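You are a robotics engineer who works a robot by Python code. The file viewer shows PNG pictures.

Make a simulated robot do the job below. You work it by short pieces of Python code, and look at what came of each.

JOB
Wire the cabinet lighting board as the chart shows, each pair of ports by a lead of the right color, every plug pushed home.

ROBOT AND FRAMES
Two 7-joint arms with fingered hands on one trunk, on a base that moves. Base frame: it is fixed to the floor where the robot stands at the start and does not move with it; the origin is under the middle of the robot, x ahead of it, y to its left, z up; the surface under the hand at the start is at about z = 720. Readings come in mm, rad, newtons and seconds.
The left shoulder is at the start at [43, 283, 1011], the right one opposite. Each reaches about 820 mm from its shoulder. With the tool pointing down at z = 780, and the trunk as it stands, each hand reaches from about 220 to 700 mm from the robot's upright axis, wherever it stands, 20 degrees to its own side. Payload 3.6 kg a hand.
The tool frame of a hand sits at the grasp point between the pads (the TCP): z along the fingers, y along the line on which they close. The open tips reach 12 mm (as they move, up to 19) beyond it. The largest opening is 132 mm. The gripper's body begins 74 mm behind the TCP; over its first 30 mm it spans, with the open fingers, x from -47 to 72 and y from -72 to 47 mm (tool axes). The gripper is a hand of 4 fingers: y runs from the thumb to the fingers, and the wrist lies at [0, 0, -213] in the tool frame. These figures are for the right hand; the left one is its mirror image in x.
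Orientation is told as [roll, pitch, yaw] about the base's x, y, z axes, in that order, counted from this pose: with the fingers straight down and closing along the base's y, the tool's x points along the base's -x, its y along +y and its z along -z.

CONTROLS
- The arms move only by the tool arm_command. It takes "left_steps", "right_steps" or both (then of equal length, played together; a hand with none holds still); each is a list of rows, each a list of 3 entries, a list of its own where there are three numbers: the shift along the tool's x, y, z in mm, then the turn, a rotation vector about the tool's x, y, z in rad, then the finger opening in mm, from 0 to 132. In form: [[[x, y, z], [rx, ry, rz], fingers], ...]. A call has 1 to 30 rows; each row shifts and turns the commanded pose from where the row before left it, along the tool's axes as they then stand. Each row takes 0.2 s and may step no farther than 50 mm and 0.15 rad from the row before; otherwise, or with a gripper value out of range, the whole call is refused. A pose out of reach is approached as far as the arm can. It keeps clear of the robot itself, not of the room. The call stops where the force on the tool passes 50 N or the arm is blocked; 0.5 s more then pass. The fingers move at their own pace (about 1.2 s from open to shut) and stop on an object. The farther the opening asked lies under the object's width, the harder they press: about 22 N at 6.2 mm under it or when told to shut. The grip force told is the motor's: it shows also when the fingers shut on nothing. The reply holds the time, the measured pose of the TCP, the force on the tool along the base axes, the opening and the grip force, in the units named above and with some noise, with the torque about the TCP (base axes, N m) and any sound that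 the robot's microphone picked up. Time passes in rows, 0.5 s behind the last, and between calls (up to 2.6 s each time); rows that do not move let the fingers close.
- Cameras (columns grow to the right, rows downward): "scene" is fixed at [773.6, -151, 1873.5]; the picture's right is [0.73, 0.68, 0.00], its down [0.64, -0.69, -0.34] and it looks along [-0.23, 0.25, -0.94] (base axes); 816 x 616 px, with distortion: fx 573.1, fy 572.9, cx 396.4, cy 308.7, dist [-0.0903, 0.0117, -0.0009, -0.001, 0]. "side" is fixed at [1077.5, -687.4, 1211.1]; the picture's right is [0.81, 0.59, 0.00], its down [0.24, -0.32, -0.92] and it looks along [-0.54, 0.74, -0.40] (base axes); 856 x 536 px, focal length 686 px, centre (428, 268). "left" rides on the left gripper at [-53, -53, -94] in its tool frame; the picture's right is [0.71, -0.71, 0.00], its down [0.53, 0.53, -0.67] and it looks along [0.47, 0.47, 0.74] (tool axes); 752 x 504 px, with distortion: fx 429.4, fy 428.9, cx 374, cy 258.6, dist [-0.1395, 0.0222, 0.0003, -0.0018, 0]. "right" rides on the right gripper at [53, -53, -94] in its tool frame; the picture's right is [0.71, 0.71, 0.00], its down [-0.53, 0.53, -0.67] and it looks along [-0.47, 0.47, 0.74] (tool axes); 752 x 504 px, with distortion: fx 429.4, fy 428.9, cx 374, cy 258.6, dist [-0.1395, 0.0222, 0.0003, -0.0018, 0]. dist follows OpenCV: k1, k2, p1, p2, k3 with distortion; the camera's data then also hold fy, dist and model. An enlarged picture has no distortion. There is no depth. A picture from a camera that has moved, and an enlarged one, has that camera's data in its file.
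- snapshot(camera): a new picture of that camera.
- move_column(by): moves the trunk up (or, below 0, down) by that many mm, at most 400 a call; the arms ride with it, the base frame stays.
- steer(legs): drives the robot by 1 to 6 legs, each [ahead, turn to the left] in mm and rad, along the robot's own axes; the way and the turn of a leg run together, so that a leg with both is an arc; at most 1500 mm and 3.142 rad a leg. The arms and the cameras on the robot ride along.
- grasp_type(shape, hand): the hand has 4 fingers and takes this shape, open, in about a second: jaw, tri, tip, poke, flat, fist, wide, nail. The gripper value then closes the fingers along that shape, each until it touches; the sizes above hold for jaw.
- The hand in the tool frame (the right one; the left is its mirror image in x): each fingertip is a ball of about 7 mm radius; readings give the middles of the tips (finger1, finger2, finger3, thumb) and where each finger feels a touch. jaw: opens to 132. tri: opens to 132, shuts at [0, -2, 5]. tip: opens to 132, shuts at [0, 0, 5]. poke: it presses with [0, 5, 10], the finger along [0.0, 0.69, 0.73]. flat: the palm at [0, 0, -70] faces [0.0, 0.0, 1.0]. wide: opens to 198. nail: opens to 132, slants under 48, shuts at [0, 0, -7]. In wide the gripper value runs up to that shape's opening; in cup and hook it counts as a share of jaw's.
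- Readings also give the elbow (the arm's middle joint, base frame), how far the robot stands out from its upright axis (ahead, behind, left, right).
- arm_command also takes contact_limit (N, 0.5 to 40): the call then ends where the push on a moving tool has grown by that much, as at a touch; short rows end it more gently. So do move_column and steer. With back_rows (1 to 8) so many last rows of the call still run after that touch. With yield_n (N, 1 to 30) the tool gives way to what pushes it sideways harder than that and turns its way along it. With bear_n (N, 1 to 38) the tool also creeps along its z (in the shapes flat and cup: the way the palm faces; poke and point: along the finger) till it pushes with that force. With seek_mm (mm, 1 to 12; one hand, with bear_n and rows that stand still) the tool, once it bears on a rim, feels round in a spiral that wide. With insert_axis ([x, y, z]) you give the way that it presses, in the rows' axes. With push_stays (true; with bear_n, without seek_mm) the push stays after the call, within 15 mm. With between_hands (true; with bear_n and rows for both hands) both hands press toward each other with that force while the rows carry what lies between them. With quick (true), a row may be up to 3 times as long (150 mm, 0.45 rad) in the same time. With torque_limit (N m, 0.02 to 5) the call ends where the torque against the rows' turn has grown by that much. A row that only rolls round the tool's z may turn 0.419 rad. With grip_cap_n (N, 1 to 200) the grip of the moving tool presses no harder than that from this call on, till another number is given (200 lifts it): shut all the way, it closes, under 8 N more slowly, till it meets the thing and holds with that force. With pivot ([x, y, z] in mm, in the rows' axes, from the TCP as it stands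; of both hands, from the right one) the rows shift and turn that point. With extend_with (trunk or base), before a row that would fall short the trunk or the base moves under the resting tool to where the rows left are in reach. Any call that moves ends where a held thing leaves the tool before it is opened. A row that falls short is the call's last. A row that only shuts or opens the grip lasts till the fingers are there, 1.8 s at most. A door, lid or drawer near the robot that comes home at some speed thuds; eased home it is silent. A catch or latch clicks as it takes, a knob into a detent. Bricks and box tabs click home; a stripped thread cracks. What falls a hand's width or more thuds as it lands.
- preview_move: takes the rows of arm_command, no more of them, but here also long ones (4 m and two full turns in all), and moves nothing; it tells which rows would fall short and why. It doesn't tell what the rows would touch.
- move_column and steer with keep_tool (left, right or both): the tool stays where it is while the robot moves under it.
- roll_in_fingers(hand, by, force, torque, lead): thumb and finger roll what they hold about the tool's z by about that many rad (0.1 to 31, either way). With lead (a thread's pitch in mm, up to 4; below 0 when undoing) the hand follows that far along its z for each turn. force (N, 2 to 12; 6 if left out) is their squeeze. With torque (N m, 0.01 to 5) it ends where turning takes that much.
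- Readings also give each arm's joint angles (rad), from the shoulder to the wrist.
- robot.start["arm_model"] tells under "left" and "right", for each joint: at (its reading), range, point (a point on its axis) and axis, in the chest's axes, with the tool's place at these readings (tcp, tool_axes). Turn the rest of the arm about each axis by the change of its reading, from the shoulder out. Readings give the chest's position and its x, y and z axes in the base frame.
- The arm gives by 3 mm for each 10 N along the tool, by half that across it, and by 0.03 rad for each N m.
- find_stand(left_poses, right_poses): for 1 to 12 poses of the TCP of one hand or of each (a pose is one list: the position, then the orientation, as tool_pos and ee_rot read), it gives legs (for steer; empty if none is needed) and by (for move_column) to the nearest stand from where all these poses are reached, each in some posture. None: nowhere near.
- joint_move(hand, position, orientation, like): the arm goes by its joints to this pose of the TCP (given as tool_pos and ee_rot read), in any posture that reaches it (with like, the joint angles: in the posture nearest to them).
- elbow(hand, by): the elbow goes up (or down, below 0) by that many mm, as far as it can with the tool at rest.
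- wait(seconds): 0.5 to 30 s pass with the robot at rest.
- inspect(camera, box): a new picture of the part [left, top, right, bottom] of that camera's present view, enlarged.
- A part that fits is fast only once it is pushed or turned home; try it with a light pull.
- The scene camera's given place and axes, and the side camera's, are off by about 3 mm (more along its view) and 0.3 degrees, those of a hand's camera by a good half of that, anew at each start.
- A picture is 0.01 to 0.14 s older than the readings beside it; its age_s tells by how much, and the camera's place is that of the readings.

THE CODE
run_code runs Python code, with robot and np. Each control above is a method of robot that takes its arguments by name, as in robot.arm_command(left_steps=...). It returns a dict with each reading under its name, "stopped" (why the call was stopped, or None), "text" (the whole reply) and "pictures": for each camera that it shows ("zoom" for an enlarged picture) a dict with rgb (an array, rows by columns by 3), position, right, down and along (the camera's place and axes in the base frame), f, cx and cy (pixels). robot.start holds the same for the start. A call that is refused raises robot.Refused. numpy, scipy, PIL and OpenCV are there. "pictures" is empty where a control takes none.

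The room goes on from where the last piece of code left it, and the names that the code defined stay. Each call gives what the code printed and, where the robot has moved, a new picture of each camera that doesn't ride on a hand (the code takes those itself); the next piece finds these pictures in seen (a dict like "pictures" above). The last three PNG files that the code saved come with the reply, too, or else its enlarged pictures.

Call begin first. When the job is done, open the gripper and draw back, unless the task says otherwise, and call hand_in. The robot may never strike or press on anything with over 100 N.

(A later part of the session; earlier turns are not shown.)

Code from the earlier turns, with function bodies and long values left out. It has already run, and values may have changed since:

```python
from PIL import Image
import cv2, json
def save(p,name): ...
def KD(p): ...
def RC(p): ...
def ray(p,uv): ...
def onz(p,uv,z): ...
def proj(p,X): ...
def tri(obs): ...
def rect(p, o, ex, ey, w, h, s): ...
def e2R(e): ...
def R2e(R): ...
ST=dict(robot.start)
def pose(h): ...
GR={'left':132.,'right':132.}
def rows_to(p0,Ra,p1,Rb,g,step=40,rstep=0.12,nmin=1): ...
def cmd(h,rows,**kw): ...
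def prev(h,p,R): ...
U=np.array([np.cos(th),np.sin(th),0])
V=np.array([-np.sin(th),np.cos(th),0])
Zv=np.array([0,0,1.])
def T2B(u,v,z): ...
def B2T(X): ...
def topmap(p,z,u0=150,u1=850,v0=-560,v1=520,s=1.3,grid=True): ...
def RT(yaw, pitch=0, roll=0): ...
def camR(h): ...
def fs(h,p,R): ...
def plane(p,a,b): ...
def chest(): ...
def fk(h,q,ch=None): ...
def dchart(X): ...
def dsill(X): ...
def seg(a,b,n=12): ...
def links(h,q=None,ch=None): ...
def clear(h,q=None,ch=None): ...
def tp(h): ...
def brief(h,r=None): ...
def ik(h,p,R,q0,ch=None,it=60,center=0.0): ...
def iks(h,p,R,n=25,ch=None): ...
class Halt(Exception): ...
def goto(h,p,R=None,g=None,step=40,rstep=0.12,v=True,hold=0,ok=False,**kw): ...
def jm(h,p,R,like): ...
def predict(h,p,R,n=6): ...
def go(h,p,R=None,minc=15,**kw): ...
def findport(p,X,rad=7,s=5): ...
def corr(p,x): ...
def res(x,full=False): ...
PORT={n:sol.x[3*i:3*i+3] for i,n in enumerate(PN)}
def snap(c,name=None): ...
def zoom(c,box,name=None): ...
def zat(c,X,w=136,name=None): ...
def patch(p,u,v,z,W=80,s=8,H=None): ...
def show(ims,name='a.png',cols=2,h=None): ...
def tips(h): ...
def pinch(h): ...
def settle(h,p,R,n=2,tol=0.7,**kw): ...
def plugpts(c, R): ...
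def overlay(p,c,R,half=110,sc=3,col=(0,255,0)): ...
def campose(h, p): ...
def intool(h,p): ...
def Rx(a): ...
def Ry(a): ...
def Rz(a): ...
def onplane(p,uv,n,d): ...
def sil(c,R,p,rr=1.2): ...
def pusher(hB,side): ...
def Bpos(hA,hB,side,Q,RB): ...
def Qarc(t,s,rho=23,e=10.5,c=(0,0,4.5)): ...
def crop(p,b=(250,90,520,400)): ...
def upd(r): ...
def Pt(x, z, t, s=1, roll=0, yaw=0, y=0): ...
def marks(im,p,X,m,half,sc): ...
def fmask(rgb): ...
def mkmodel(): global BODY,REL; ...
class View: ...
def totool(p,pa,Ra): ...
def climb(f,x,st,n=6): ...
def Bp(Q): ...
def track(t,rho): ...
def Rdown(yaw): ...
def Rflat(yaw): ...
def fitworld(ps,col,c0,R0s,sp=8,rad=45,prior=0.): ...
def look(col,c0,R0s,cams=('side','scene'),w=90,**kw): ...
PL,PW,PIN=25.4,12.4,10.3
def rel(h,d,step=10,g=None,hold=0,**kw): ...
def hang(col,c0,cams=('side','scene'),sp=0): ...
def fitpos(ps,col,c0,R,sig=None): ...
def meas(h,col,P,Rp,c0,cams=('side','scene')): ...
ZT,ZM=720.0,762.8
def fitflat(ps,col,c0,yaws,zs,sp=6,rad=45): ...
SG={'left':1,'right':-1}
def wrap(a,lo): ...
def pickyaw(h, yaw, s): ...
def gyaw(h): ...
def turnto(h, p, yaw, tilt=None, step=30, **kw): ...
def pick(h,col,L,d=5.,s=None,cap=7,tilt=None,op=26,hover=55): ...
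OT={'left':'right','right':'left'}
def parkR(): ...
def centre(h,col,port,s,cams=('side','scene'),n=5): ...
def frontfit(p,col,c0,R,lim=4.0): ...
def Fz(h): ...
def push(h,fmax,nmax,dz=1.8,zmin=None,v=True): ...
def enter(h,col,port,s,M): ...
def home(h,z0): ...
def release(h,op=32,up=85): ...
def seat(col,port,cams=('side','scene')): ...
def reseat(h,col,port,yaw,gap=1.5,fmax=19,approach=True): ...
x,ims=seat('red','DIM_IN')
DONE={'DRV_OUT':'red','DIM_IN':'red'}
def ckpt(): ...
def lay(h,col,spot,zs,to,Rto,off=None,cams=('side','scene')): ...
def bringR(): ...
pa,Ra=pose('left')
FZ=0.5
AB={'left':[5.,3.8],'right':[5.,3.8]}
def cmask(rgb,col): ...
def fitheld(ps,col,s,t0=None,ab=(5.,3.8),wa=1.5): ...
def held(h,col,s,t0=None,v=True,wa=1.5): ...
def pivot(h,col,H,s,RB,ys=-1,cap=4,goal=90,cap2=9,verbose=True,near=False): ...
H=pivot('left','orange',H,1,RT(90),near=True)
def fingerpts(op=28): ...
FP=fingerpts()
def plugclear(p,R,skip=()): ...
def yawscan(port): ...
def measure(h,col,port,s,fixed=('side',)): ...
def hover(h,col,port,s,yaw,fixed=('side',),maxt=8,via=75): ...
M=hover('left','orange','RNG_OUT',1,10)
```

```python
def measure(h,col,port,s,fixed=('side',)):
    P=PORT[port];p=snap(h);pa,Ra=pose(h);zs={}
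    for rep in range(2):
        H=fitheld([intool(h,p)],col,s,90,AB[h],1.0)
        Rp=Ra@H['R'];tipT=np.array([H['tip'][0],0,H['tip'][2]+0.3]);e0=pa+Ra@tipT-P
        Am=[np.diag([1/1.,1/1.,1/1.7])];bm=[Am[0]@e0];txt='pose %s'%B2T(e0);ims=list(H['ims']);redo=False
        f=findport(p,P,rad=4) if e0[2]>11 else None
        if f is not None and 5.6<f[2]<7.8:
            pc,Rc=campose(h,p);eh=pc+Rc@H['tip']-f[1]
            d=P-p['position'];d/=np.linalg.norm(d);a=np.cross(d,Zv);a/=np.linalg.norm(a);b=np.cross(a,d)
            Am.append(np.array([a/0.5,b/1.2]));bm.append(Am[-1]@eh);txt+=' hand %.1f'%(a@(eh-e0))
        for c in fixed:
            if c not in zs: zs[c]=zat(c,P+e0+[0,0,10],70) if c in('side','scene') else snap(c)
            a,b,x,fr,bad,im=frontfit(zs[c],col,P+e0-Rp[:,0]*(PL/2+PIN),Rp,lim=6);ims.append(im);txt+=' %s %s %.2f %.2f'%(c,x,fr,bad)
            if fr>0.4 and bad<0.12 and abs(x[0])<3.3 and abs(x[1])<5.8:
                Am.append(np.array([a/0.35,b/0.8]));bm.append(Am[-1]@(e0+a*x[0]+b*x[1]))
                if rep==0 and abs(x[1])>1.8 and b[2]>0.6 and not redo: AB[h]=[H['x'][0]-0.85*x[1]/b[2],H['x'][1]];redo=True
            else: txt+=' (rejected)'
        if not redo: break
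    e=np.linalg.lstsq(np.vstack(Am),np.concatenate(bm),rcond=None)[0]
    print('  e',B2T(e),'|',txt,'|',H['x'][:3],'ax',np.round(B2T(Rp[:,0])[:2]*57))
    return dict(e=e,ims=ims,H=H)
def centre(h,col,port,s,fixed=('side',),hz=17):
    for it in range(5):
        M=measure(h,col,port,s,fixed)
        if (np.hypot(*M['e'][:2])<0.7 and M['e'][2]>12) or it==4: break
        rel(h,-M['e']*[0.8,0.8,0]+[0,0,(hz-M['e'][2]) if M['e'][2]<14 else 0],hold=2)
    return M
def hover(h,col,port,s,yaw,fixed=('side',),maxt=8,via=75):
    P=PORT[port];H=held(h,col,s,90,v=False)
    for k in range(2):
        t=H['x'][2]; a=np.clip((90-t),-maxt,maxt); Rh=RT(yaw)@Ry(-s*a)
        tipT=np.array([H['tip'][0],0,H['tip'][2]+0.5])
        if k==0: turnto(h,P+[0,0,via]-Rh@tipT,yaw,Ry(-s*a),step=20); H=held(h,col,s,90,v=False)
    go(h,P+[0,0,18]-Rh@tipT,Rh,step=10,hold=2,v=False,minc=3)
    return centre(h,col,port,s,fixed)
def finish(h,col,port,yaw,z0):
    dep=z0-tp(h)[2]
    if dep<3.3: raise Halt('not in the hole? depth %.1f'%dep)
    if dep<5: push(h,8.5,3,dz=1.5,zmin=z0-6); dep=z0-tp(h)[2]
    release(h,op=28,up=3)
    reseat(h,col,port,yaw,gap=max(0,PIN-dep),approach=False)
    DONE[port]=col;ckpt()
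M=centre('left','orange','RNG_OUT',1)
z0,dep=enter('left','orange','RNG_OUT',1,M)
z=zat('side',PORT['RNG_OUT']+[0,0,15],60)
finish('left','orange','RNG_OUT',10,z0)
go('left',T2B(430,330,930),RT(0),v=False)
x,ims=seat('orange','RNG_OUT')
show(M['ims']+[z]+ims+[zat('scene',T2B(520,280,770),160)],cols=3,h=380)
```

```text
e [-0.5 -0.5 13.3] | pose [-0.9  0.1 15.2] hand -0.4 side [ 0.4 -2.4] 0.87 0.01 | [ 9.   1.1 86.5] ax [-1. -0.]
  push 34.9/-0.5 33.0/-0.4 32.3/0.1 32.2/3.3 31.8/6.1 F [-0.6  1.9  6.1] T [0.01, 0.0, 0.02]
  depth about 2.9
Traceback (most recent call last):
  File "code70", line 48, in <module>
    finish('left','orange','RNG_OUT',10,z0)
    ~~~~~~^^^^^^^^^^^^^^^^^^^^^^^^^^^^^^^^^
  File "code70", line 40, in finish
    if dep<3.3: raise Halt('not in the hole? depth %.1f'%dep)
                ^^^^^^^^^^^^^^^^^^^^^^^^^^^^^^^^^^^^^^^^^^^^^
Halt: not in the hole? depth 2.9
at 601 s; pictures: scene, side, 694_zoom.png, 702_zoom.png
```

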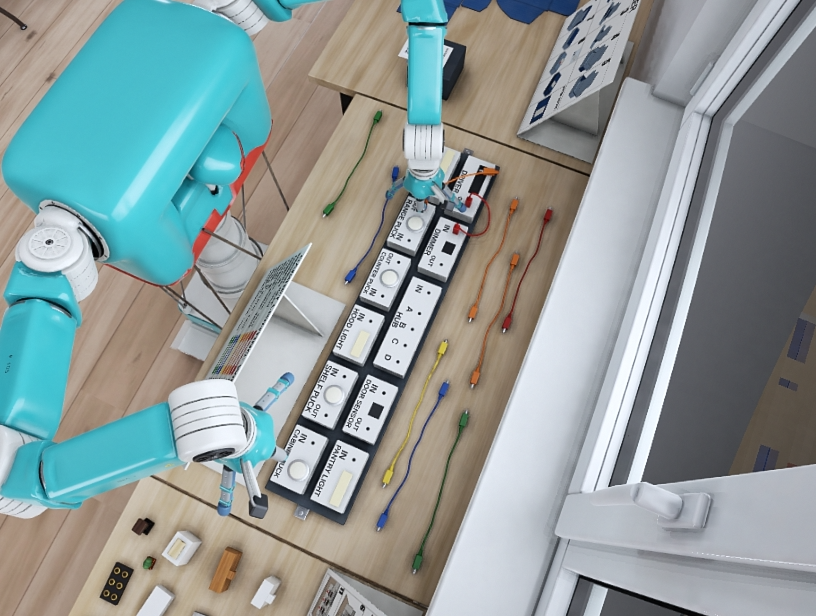

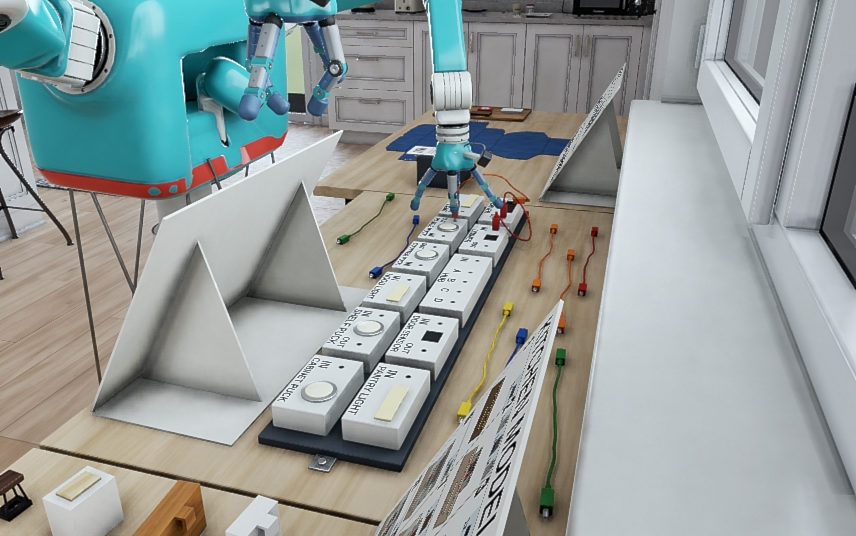

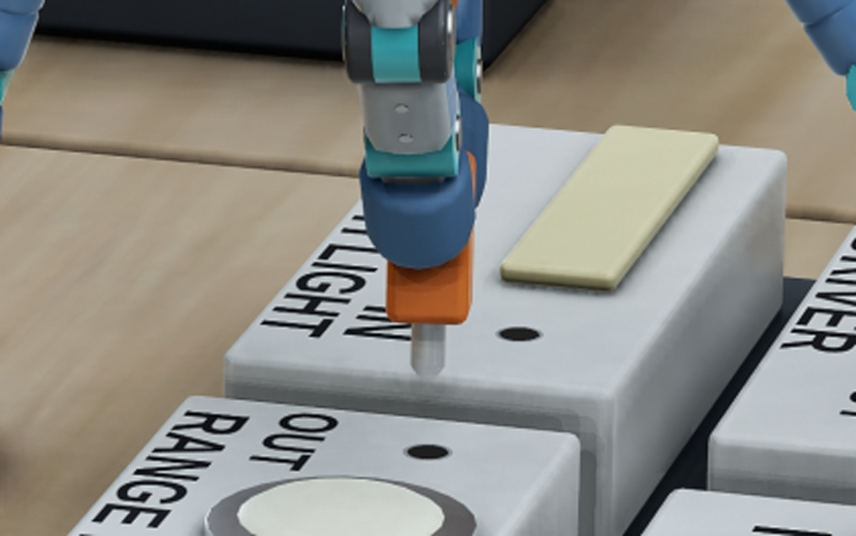

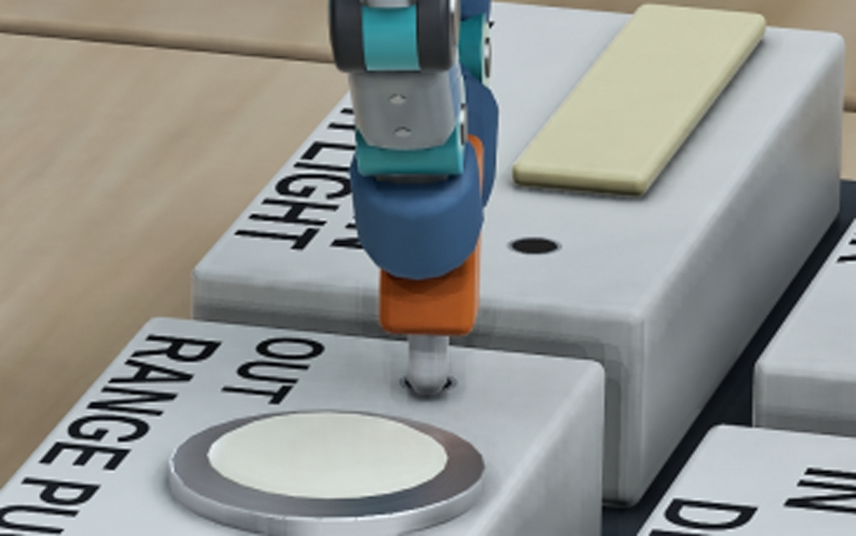

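```python
def wiggle(h,z0,n=4):
    for k in range(n):
        dep=z0-tp(h)[2]
        if dep>=4.2: break
        upd(robot.wait(seconds=0.6));Fl=np.array(ST[h+'_contact_force'])*[1,1,0]; print('  side force',B2T(Fl))
        if np.linalg.norm(Fl)<0.5: break
        rel(h,Fl/np.linalg.norm(Fl)*1.2+[0,0,1.6],step=1,hold=2)
        push(h,6.5,4,dz=1.5,zmin=z0-6)
    dep=z0-tp(h)[2];print('  depth about %.1f'%dep);return dep
dep=wiggle('left',z0)
z=zat('side',PORT['RNG_OUT']+[0,0,15],60)
finish('left','orange','RNG_OUT',10,z0)
go('left',T2B(430,330,930),RT(0),v=False)
x,ims=seat('orange','RNG_OUT')
show([z]+ims+[zat('scene',T2B(520,280,770),160)],cols=4,h=380)
```

```text
side force [-1.9  1.1  0. ]
  push 30.2/6.2 30.1/8.9 F [-0.8  0.7  8.9] T [-0.03, 0.0, 0.01]
  depth about 4.6
  push 29.8/10.3 F [-1.1  1.  10.3] T [-0.01, -0.01, 0.01]
  regrip [ 0.2  0.3 28.5] [0.5 0.9 4.4] [-0.5  0.7  0.5]
  push 26.7/1.5 26.1/3.7 25.9/4.5 23.3/6.4 22.3/6.6 21.7/9.1 19.0/7.6 17.1/8.2 17.6/13.5 17.3/14.0 16.8/16.5 16.3/20.7 F [-2.3  2.6 20.7] T [0.01, 0.02, -0.05]
RNG_OUT orange gap 0.1 yaw 13 score 678
at 633 s; pictures: scene, side, a.png
```

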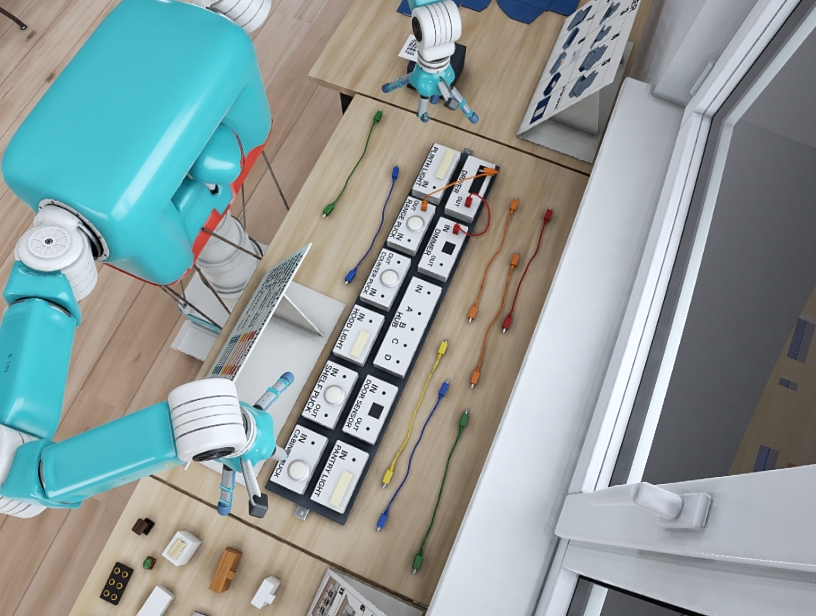

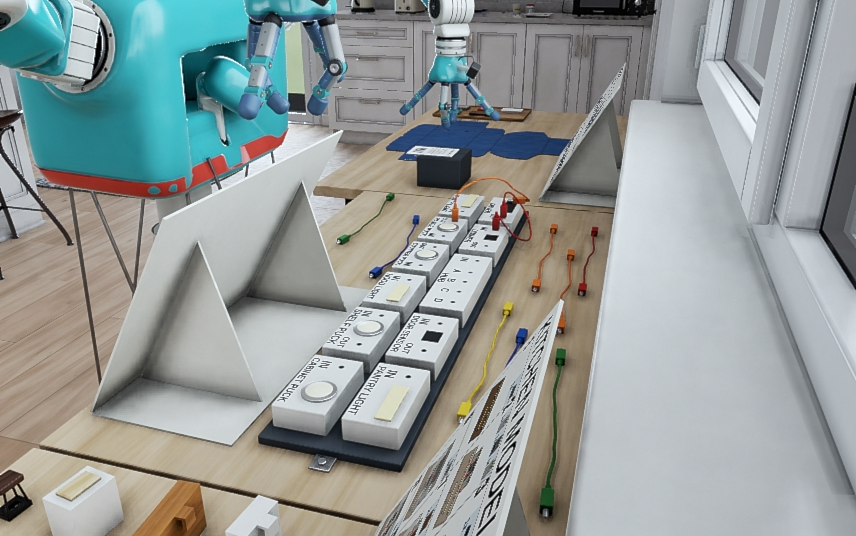

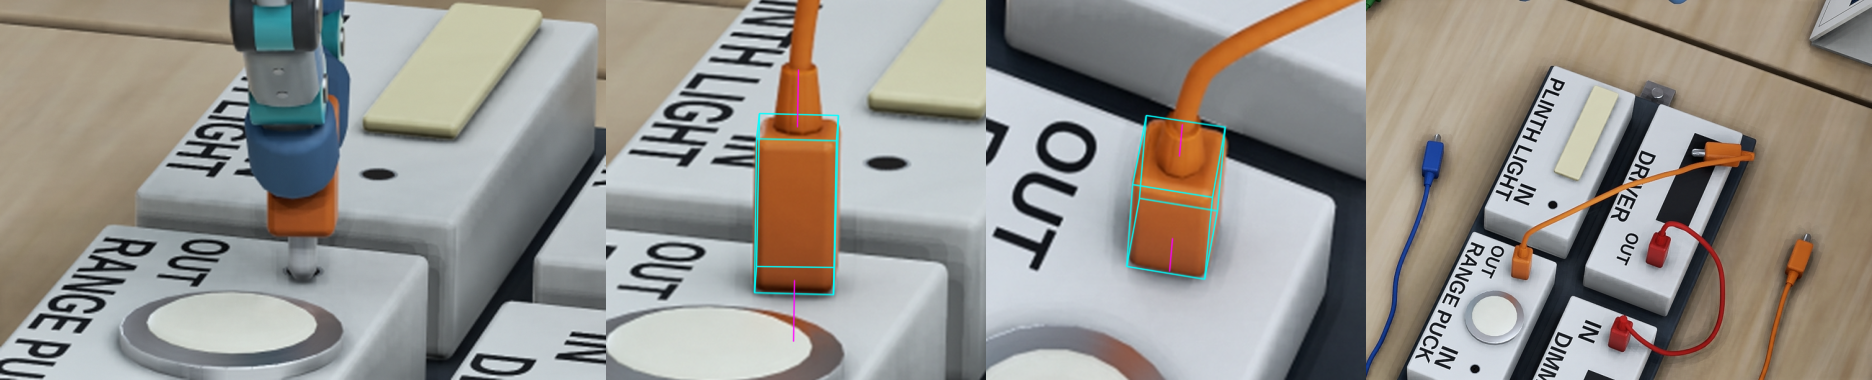

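```python
def vdepth(h,col,port,cam='side'):
    P=PORT[port];R=pose(h)[1];Rp=np.c_[-Zv,R[:,1],np.cross(-Zv,R[:,1])]
    z=zat(cam,P+[0,0,12],60) if cam in('side','scene') else snap(cam)
    a,b,x,fr,bad,im=frontfit(z,col,P+[0,0,PL/2+7],Rp,lim=6)
    dep=PIN-7-x[1]/b[2];print('  seen depth %.1f lateral %.1f fit %.2f %.2f'%(dep,x[0],fr,bad));return dep,(fr>0.35 and bad<0.15),im
c0=T2B(570,345,769)
L=fitflat([zat('scene',c0,90),zat('side',c0,90)],'orange',c0,range(170,230,10),ZM)
GR['left']=40
go('left',T2B(565,345,850),RT(pickyaw('left',L['yaw'],1)),hold=2)
show([zat('scene',c0,70),zat('side',c0,70),snap('left')],cols=3,h=420)
```

```text
flat [577.8 342.1 769. ] yaw 198.5 843
l [565.  345.3 850.6] rpy [ 0.3 -0.4 18.3] F [0.8 0.2 0.3] op 40.6 gf 0.2 clr 395 112 q [ 1.8  1.  -2.1  1.4 -1.1  1.  -0.8]
at 634 s; pictures: scene, side, a.png
```

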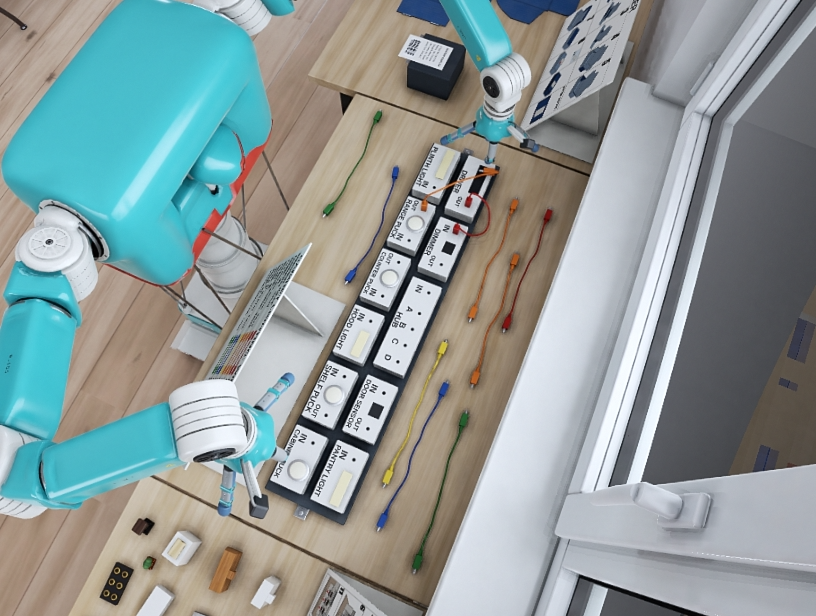

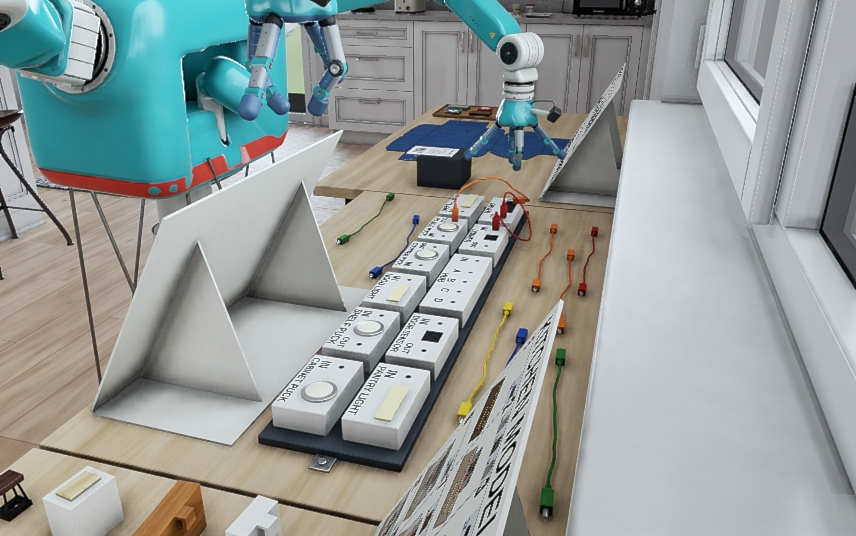

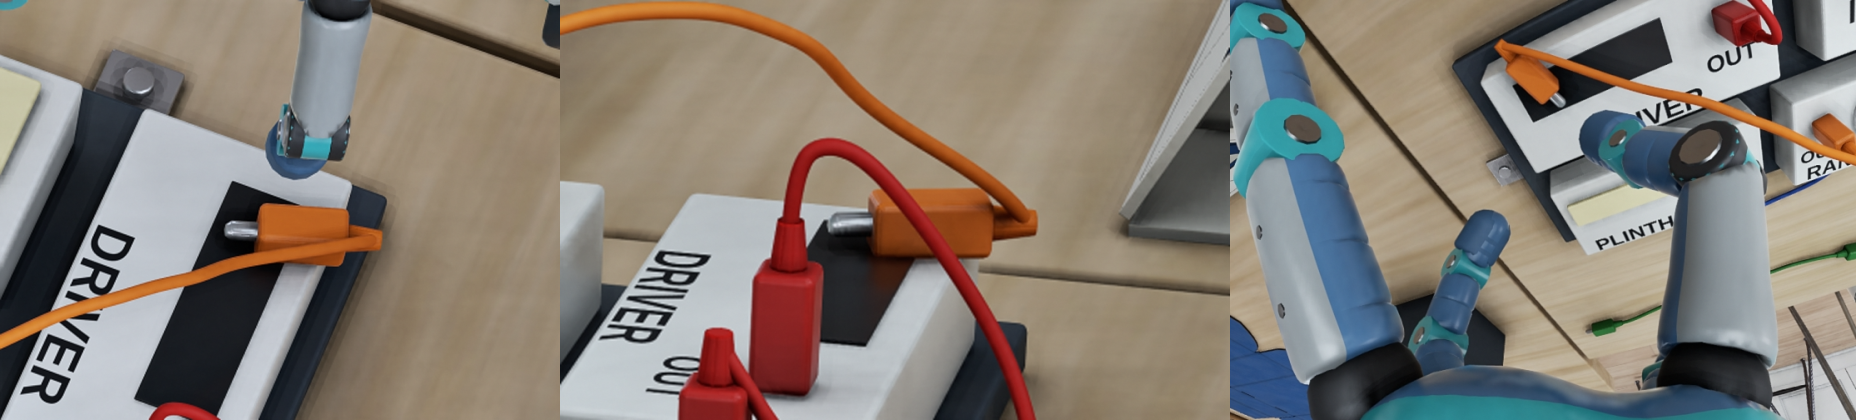

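```python
AB['left']=[5.,3.8]
H=pick('left','orange',L,d=4.5,op=28)
rel('left',[0,0,50],step=15)
go('left',T2B(500,170,870),RT(0)@Rx(40),step=20,hold=3)
H2=held('left','orange',1)
show(H['ims']+[snap('left'),zat('side',T2B(500,170,850),140)],cols=4,h=380)
```

```text
flat [577.8 344.1 769. ] yaw 202.2 455
flat [571.5 331.2 769. ] yaw 163.2 -84
STOP stopped in row 7 (left hand): the force on the tool changed by as much as was asked; the c
touch at 12.900000000000091
held [ 5.4  3.7 59.6 -0.  -0.3  0.8] tip [11.2  0.1 26.9] -53 op 0.0
l [499.7 169.3 872.4] rpy [-40.3  -0.1   0. ] F [-0.3 -0.2 -0.6] op 0.0 gf 7.0 clr 248 197 q [ 1.5  1.2 -1.7  1.8 -0.8  0.7 -1.2]  
held [ 5.2  2.7 64.9  0.1  1.   0.7] tip [ 9.5  0.2 27.2] -53 op 0.0
at 651 s; pictures: scene, side, a.png
```

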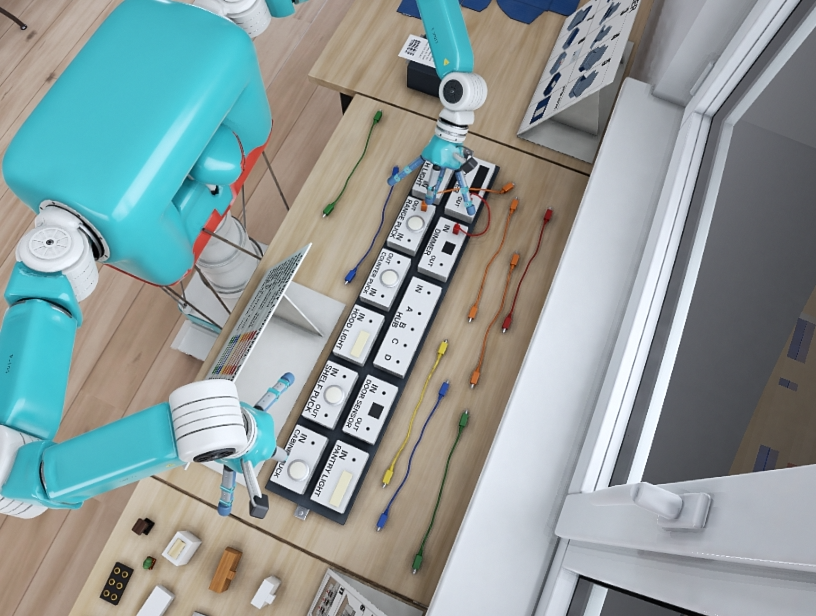

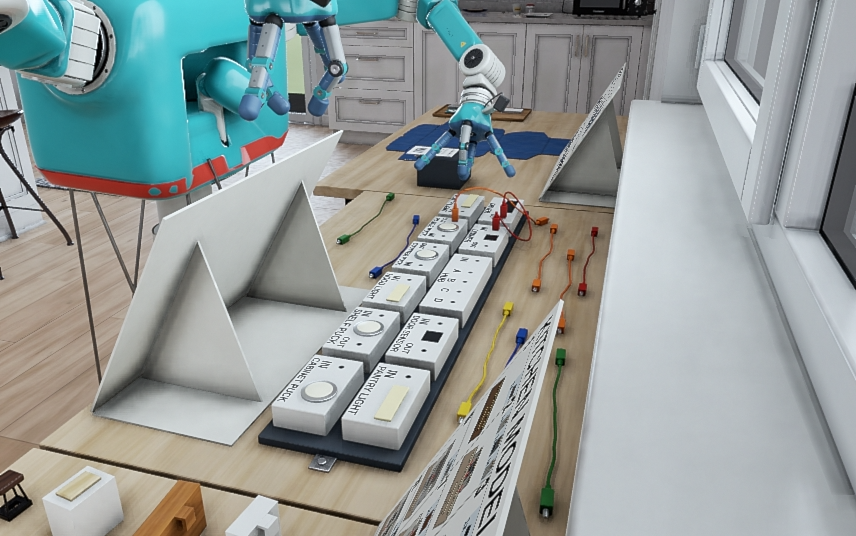

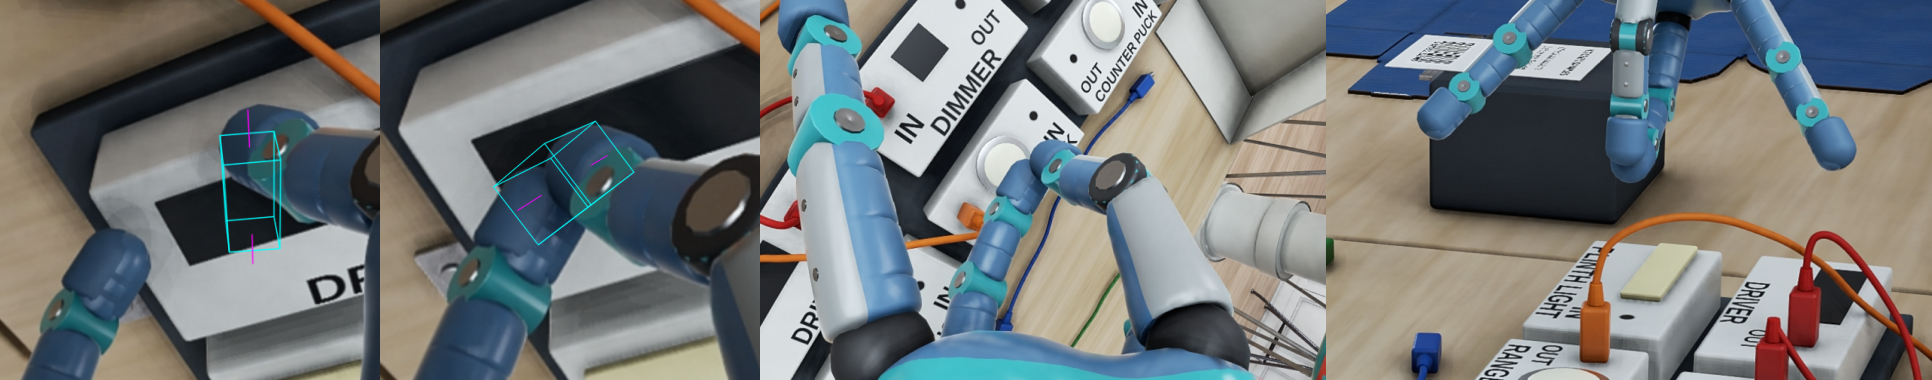

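```python
GR['left']=30
go('left',T2B(430,300,930),RT(0),v=False)
c0=T2B(632,345,726)
zs_=zat('scene',T2B(600,300,750),136);zd_=zat('side',T2B(600,300,750),136)
L=fitflat([zs_,zd_],'orange',c0,range(0,360,20),ZT)
show([patch(zs_,600,300,730,W=240,s=2.2),zd_]+L['ims'],cols=4,h=480)
```

```text
flat [628.2 347.  726.2] yaw 58.0 854
at 654 s; pictures: scene, side
```

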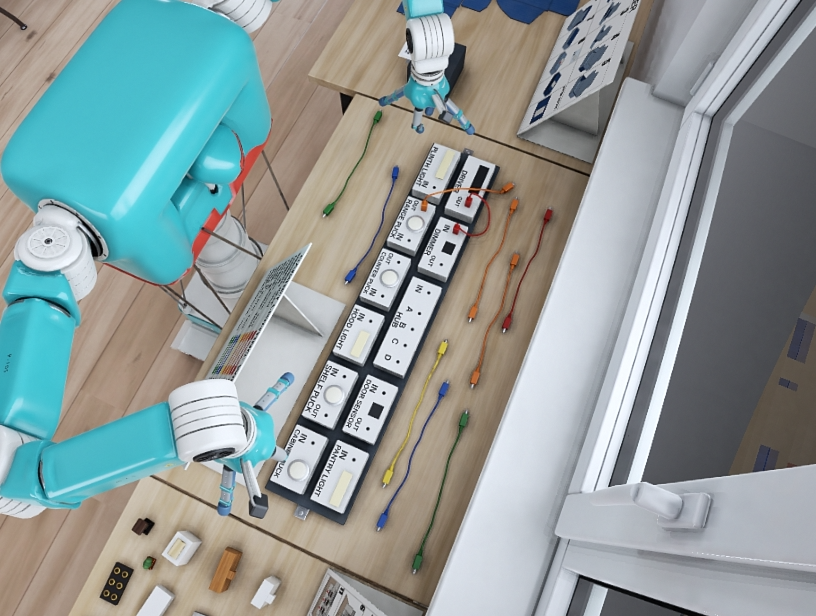

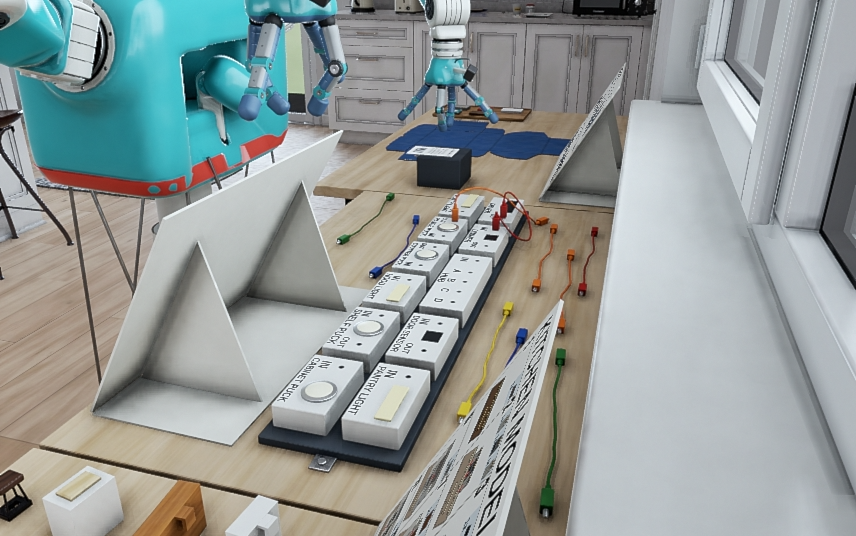

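```python
def show(ims,name='a.png',cols=2,h=None):
    ims=[i['rgb'] if isinstance(i,dict) else i for i in ims]
    h=h or ims[0].shape[0]
    ims=[cv2.resize(i,(int(i.shape[1]*h/i.shape[0]),h),interpolation=cv2.INTER_AREA) for i in ims]
    rows=[np.hstack(ims[i:i+cols]) for i in range(0,len(ims),cols)]; w=max(r.shape[1] for r in rows)
    im=np.vstack([np.pad(r,((0,0),(0,w-r.shape[1]),(0,0))) for r in rows]);k=min(1,1800/max(im.shape[:2]))
    Image.fromarray(cv2.resize(im,None,fx=k,fy=k,interpolation=cv2.INTER_AREA)).save(name)
def cloud(ps,col,lo,hi,st=1.5):
    g=np.stack(np.meshgrid(*[np.arange(a,b,st) for a,b in zip(lo,hi)],indexing='ij'),-1).reshape(-1,3)
    X=g[:,:1]*U+g[:,1:2]*V+g[:,2:]*Zv
    for p in ps:
        m=cv2.dilate(cmask(p['rgb'],col).astype(np.uint8),np.ones((3,3),np.uint8));uv=np.round(proj(p,X).reshape(-1,2)).astype(int)
        ok=(uv[:,0]>=0)&(uv[:,1]>=0)&(uv[:,0]<m.shape[1])&(uv[:,1]<m.shape[0]);k=np.zeros(len(X),bool);k[ok]=m[uv[ok,1],uv[ok,0]]>0
        X=X[k];g=g[k]
    return g
zs_=zat('scene',T2B(570,290,770),136);zd_=zat('side',T2B(570,290,770),136)
go('left',T2B(580,310,880),RT(50),hold=2,v=False);l2=snap('left')
g=cloud([zs_,zd_],'orange',(500,220,722),(640,360,840))
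for u in range(510,630,10):
    k=np.abs(g[:,0]-u)<1.5
    if k.any(): print(u,np.median(g[k],0),g[k].std(0))
show([zs_,zd_,l2],cols=3,h=400)
```

```text
510 [510.5 220.  824. ] [0.7 1.  1.5]
520 [520.2 227.5 824. ] [0.8 3.2 1.8]
530 [530.  236.5 819.5] [0.  2.6 1.8]
540 [539.  247.  813.5] [0.7 2.8 2.2]
550 [551.  256.  807.5] [0.7 2.3 2.1]
560 [560.  263.5 802.2] [0.  1.5 1.4]
570 [570.5 275.5 788. ] [0.7 5.3 7.1]
580 [581.  289.8 773. ] [ 0.7  7.4 11. ]
590 [590.  301.  759.5] [0.  2.8 2.3]
600 [599.  266.5 766.2] [ 0.7 24.1 12.1]
610 [611.  319.  738.5] [ 0.7 25.4  9.1]
620 [620. 331. 731.] [ 0.  44.7 11.2]
at 657 s; pictures: scene, side, a.png
```

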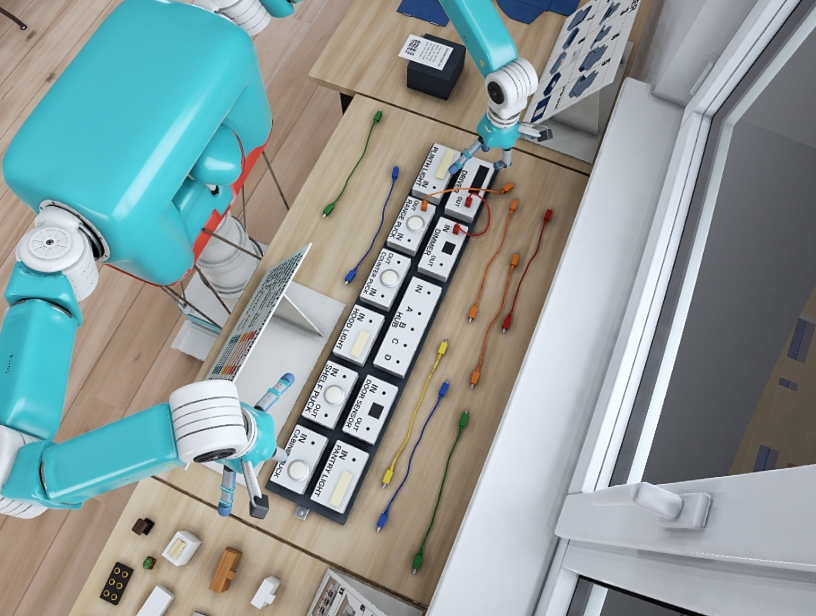

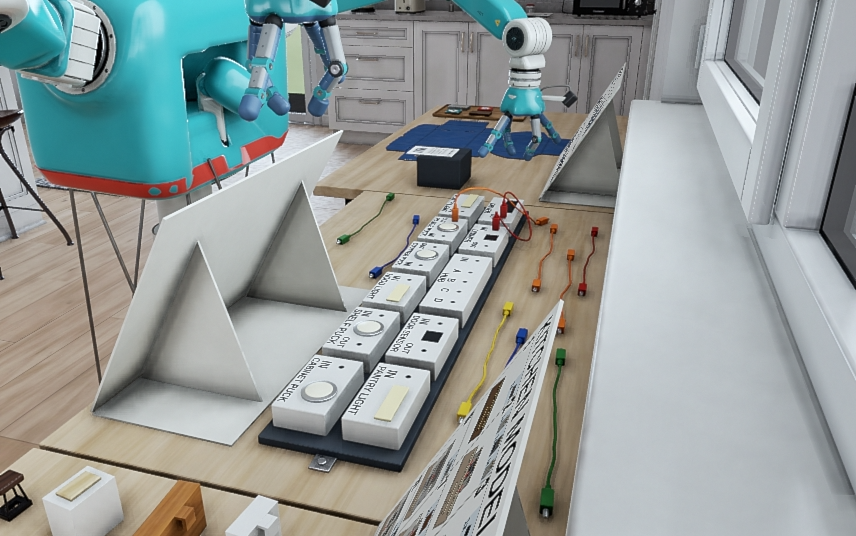

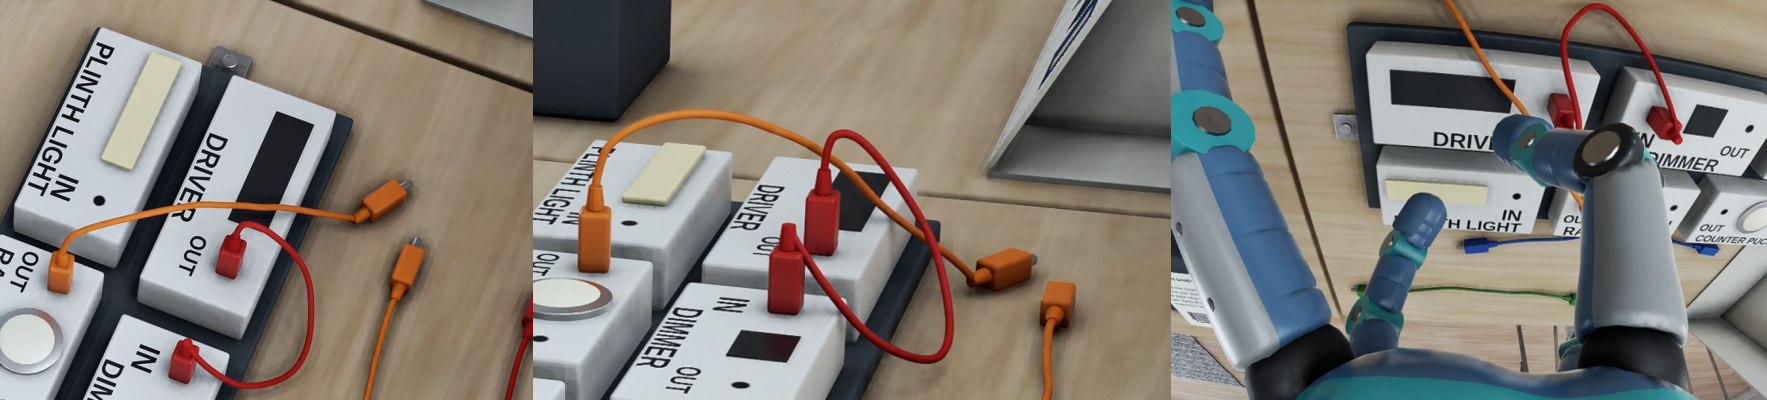

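```python
GR['left']=26
go('left',T2B(578,287,840),RT(32),v=False)
go('left',T2B(578,287,779),RT(32),step=6,hold=1,contact_limit=4)
a=snap('left')
cmd('left',[[[0,0,0],[0,0,0],0]]*3,grip_cap_n=6); brief('left'); b=snap('left')
go('left',T2B(575,295,830),RT(32),step=8,v=False)
go('left',T2B(540,305,868),RT(40),step=8,hold=6)
z=zat('side',T2B(550,310,810),160);z2=zat('scene',T2B(550,310,790),160)
show([crop(a),crop(b),z,z2],cols=4,h=400)
```

```text
l [577.2 285.1 779.6] rpy [ 0.1  0.  32. ] F [ 0.   0.4 -0.3] op 25.3 gf 0.1 clr 354 92 q [ 1.6  0.9 -2.   1.3 -1.2  0.9 -0.4]  
l [577.1 285.2 780.5] rpy [ 0.1  0.  32. ] F [-0.2  0.7  0.4] op 0.0 gf 5.9 clr 354 92 q [ 1.6  0.9 -2.   1.3 -1.2  0.9 -0.4]  
l [539.7 306.2 868.9] rpy [-0.3  0.1 40.1] F [-0.   0.2 -0.9] op 0.0 gf 5.9 clr 354 130 q [ 1.8  1.1 -2.1  1.6 -1.2  1.  -0.2]
at 667 s; pictures: scene, side, a.png
```

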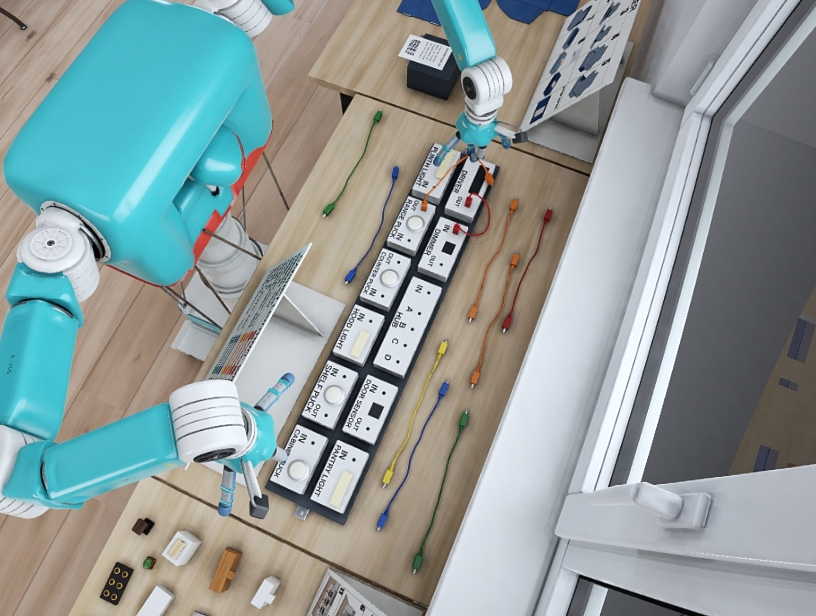

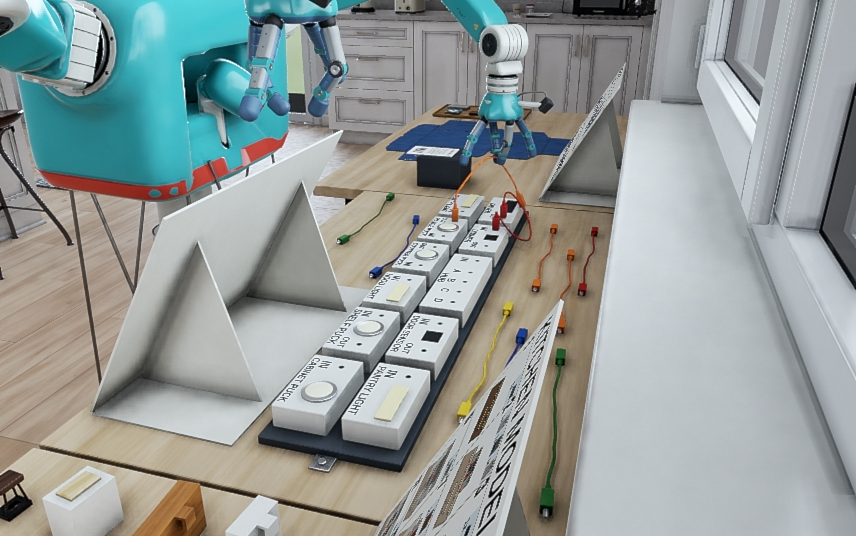

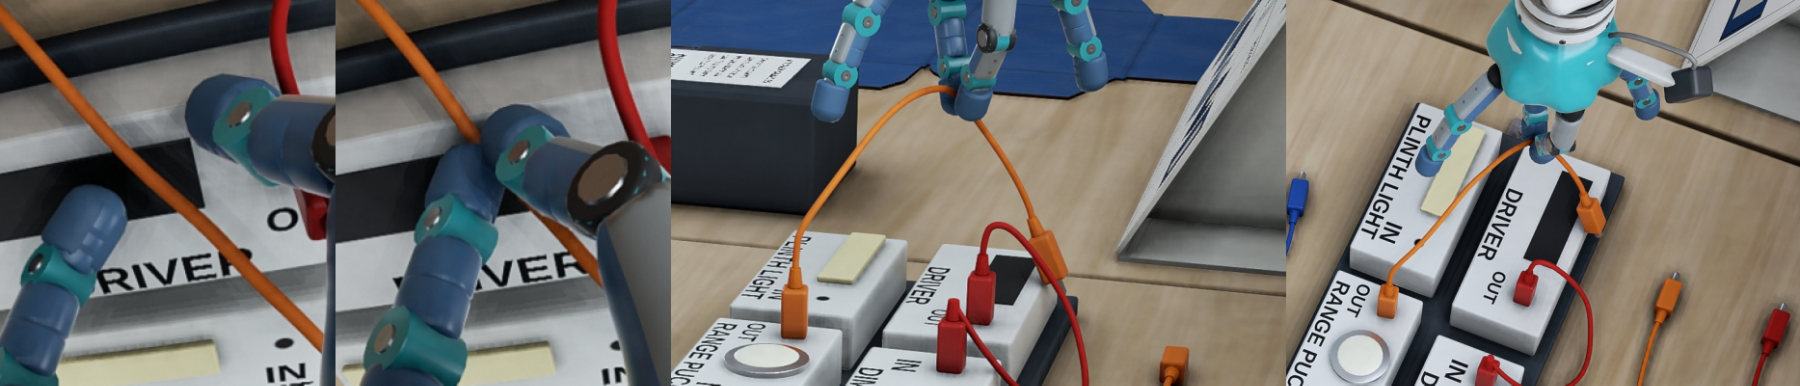

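```python
go('left',T2B(535,308,885),RT(45),step=6,v=False)
go('left',T2B(522,322,882),RT(60),step=6,hold=10,v=False)
F=hang('orange',T2B(548,340,800),sp=8)
d=T2B(556,345,ZM)-F['tip'];print(B2T(d))
rel('left',d*[1,1,0]*0.8,step=3,hold=4);rel('left',[0,0,d[2]-2],step=3)
rel('left',T2B(-5,-22,-6),step=3);rel('left',T2B(-5,-18,-24),step=4);rel('left',T2B(-3,-12,-22),step=4,hold=2)
z=zat('side',T2B(550,310,810),160);z2=zat('scene',T2B(550,310,790),160);brief('left')
show([z,z2],h=420)
```

```text
plug c [543.9 339.9 785.2] tip [545.1 339.6 762.2] axis [   5.   -1. -100.] 737
[10.9  5.4  0.6]
l [517.  273.5 827.3] rpy [ 0.1  0.4 59.6] F [-0.1  0.5  0. ] op 0.0 gf 5.9 clr 317 154 q [ 1.8  1.  -2.1  1.7 -1.2  0.9  0.3]
at 679 s; pictures: scene, side, a.png
```

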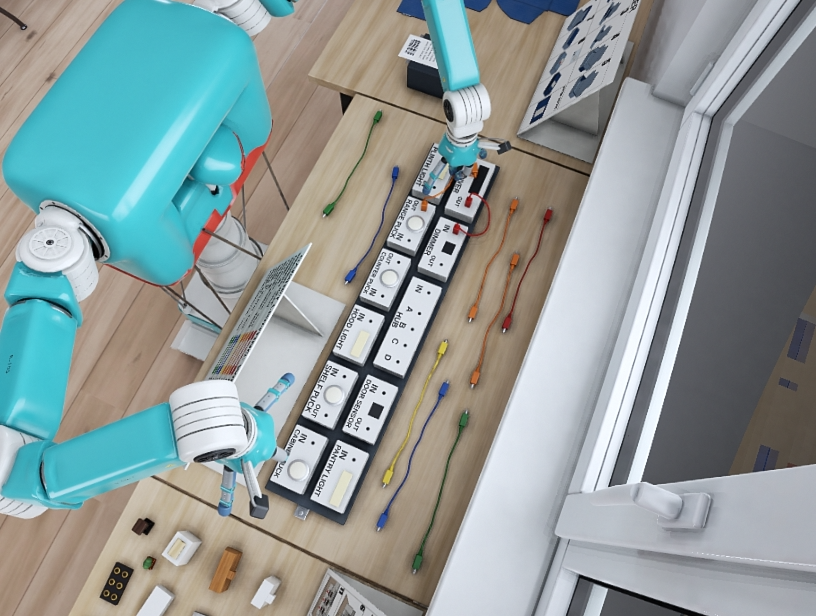

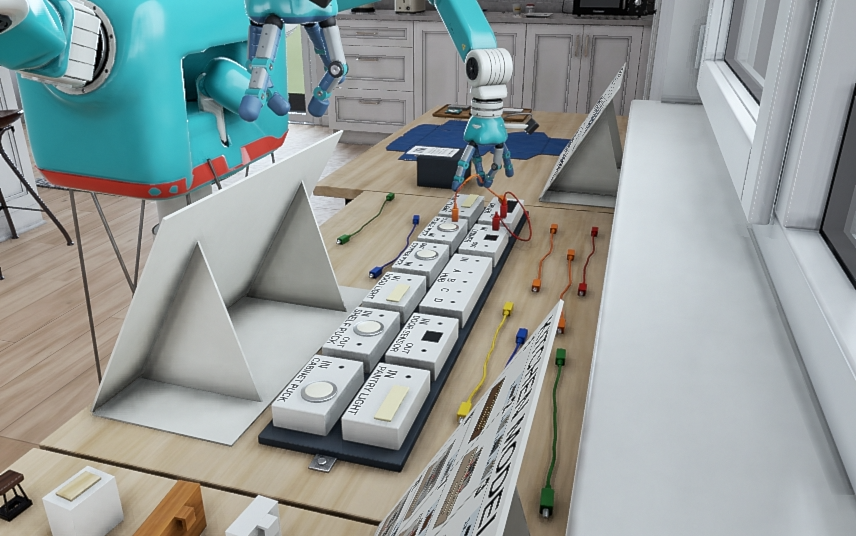

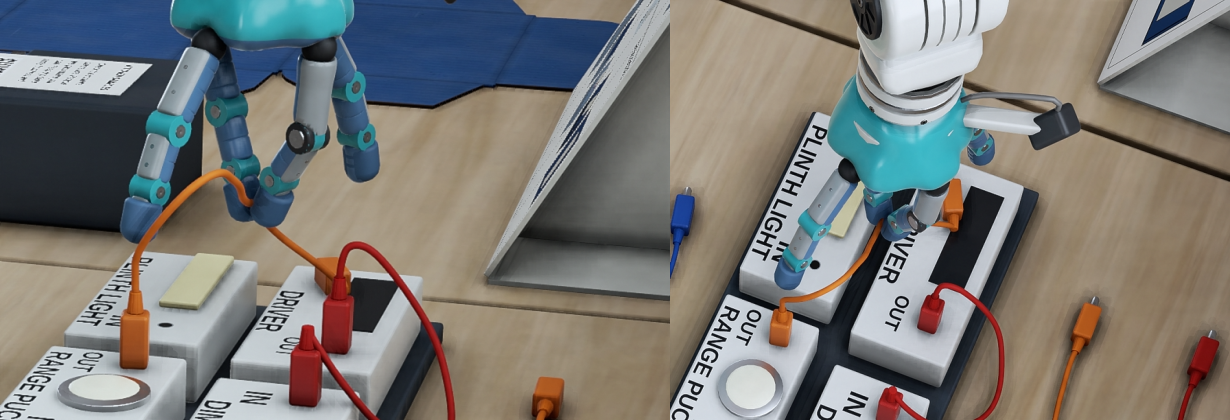

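```python
def pick(h,col,L,d=4.5,s=None,cap=7,tilt=None,op=26,hover=70,dy=0,lift=25):
    s=s or SG[h];T=np.eye(3) if tilt is None else tilt
    y=pickyaw(h,L['yaw']+dy,s);R=RT(y)@T
    tgt=lambda L:L['c']-L['R'][:,0]*d+[0,0,0.8]-R@np.array([0,0,4.7])
    pc=plugclear(tgt(L),R);print('  clearance to plugs %.0f'%pc)
    if pc<0: raise Halt('finger would meet a plug')
    GR[h]=op
    turnto(h,tgt(L)+[0,0,hover],y,tilt)
    go(h,tgt(L)+[0,0,22],R,step=10,hold=2,v=False,minc=5)
    L2=fitflat([snap(h)],col,L['c'],[L['yaw']],L['zs'],sp=2.5)
    if L2['score']<150 or np.linalg.norm(L2['c']-L['c'])>8: show(L2['ims']); raise Halt('plug not where expected')
    y=y+wrap(L2['yaw']-L['yaw'],-180);R=RT(y)@T
    goto(h,tgt(L2)+[0,0,9],R,step=5,hold=1,v=False)
    L3=fitflat([snap(h)],col,L2['c'],[L2['yaw']],L['zs'],sp=0)
    if L3['score']<150 or np.linalg.norm(L3['c']-L2['c'])>5: show(L2['ims']+L3['ims']); raise Halt('plug moved')
    e=(tgt(L3)-pose(h)[0])*[1,1,0]
    rel(h,e+[0,0,-3],step=3)
    p0=tp(h)[2];r=cmd(h,[[(pose(h)[1].T@np.array([0,0,-1.1])).tolist(),[0,0,0],op]]*10,contact_limit=2.5);tz=tp(h)[2]-L['zs']
    rel(h,[0,0,0.7])
    cmd(h,[[[0,0,0],[0,0,0],0]]*3,grip_cap_n=cap)
    rel(h,[0,0,lift],step=6,hold=1);AB[h]=[d+0.5,3.8]
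    print('  touch at %.1f'%tz,end=' ');H=held(h,col,s,0,wa=0.4); H['ims']=L3['ims']+H['ims']
    if H['score']<120 or ST[h+'_opening']<5: show(H['ims']); raise Halt('bad grip')
    AB[h]=[H['x'][0],H['x'][1]];return H
rel('left',T2B(-24,-2,-4),step=3,hold=2)
cmd('left',[[[0,0,0],[0,0,0],30]]*3);rel('left',[0,0,60],step=10)
go('left',T2B(430,300,930),RT(30),v=False)
c0=T2B(540,330,769);zs_=zat('scene',c0,100);zd_=zat('side',c0,100)
L=fitflat([zs_,zd_],'orange',c0,range(20,130,15),ZM)
print([(dy,int(plugclear(L['c']+[0,0,5],RT(L['yaw']+dy)))) for dy in(-30,-20,-10,0,10)])
show([zs_,zd_],h=400)
```

```text
flat [536.4 333.6 769. ] yaw 87.4 698
[(-30, 39), (-20, 36), (-10, 28), (0, 13), (10, -1)]
at 686 s; pictures: scene, side, a.png
```

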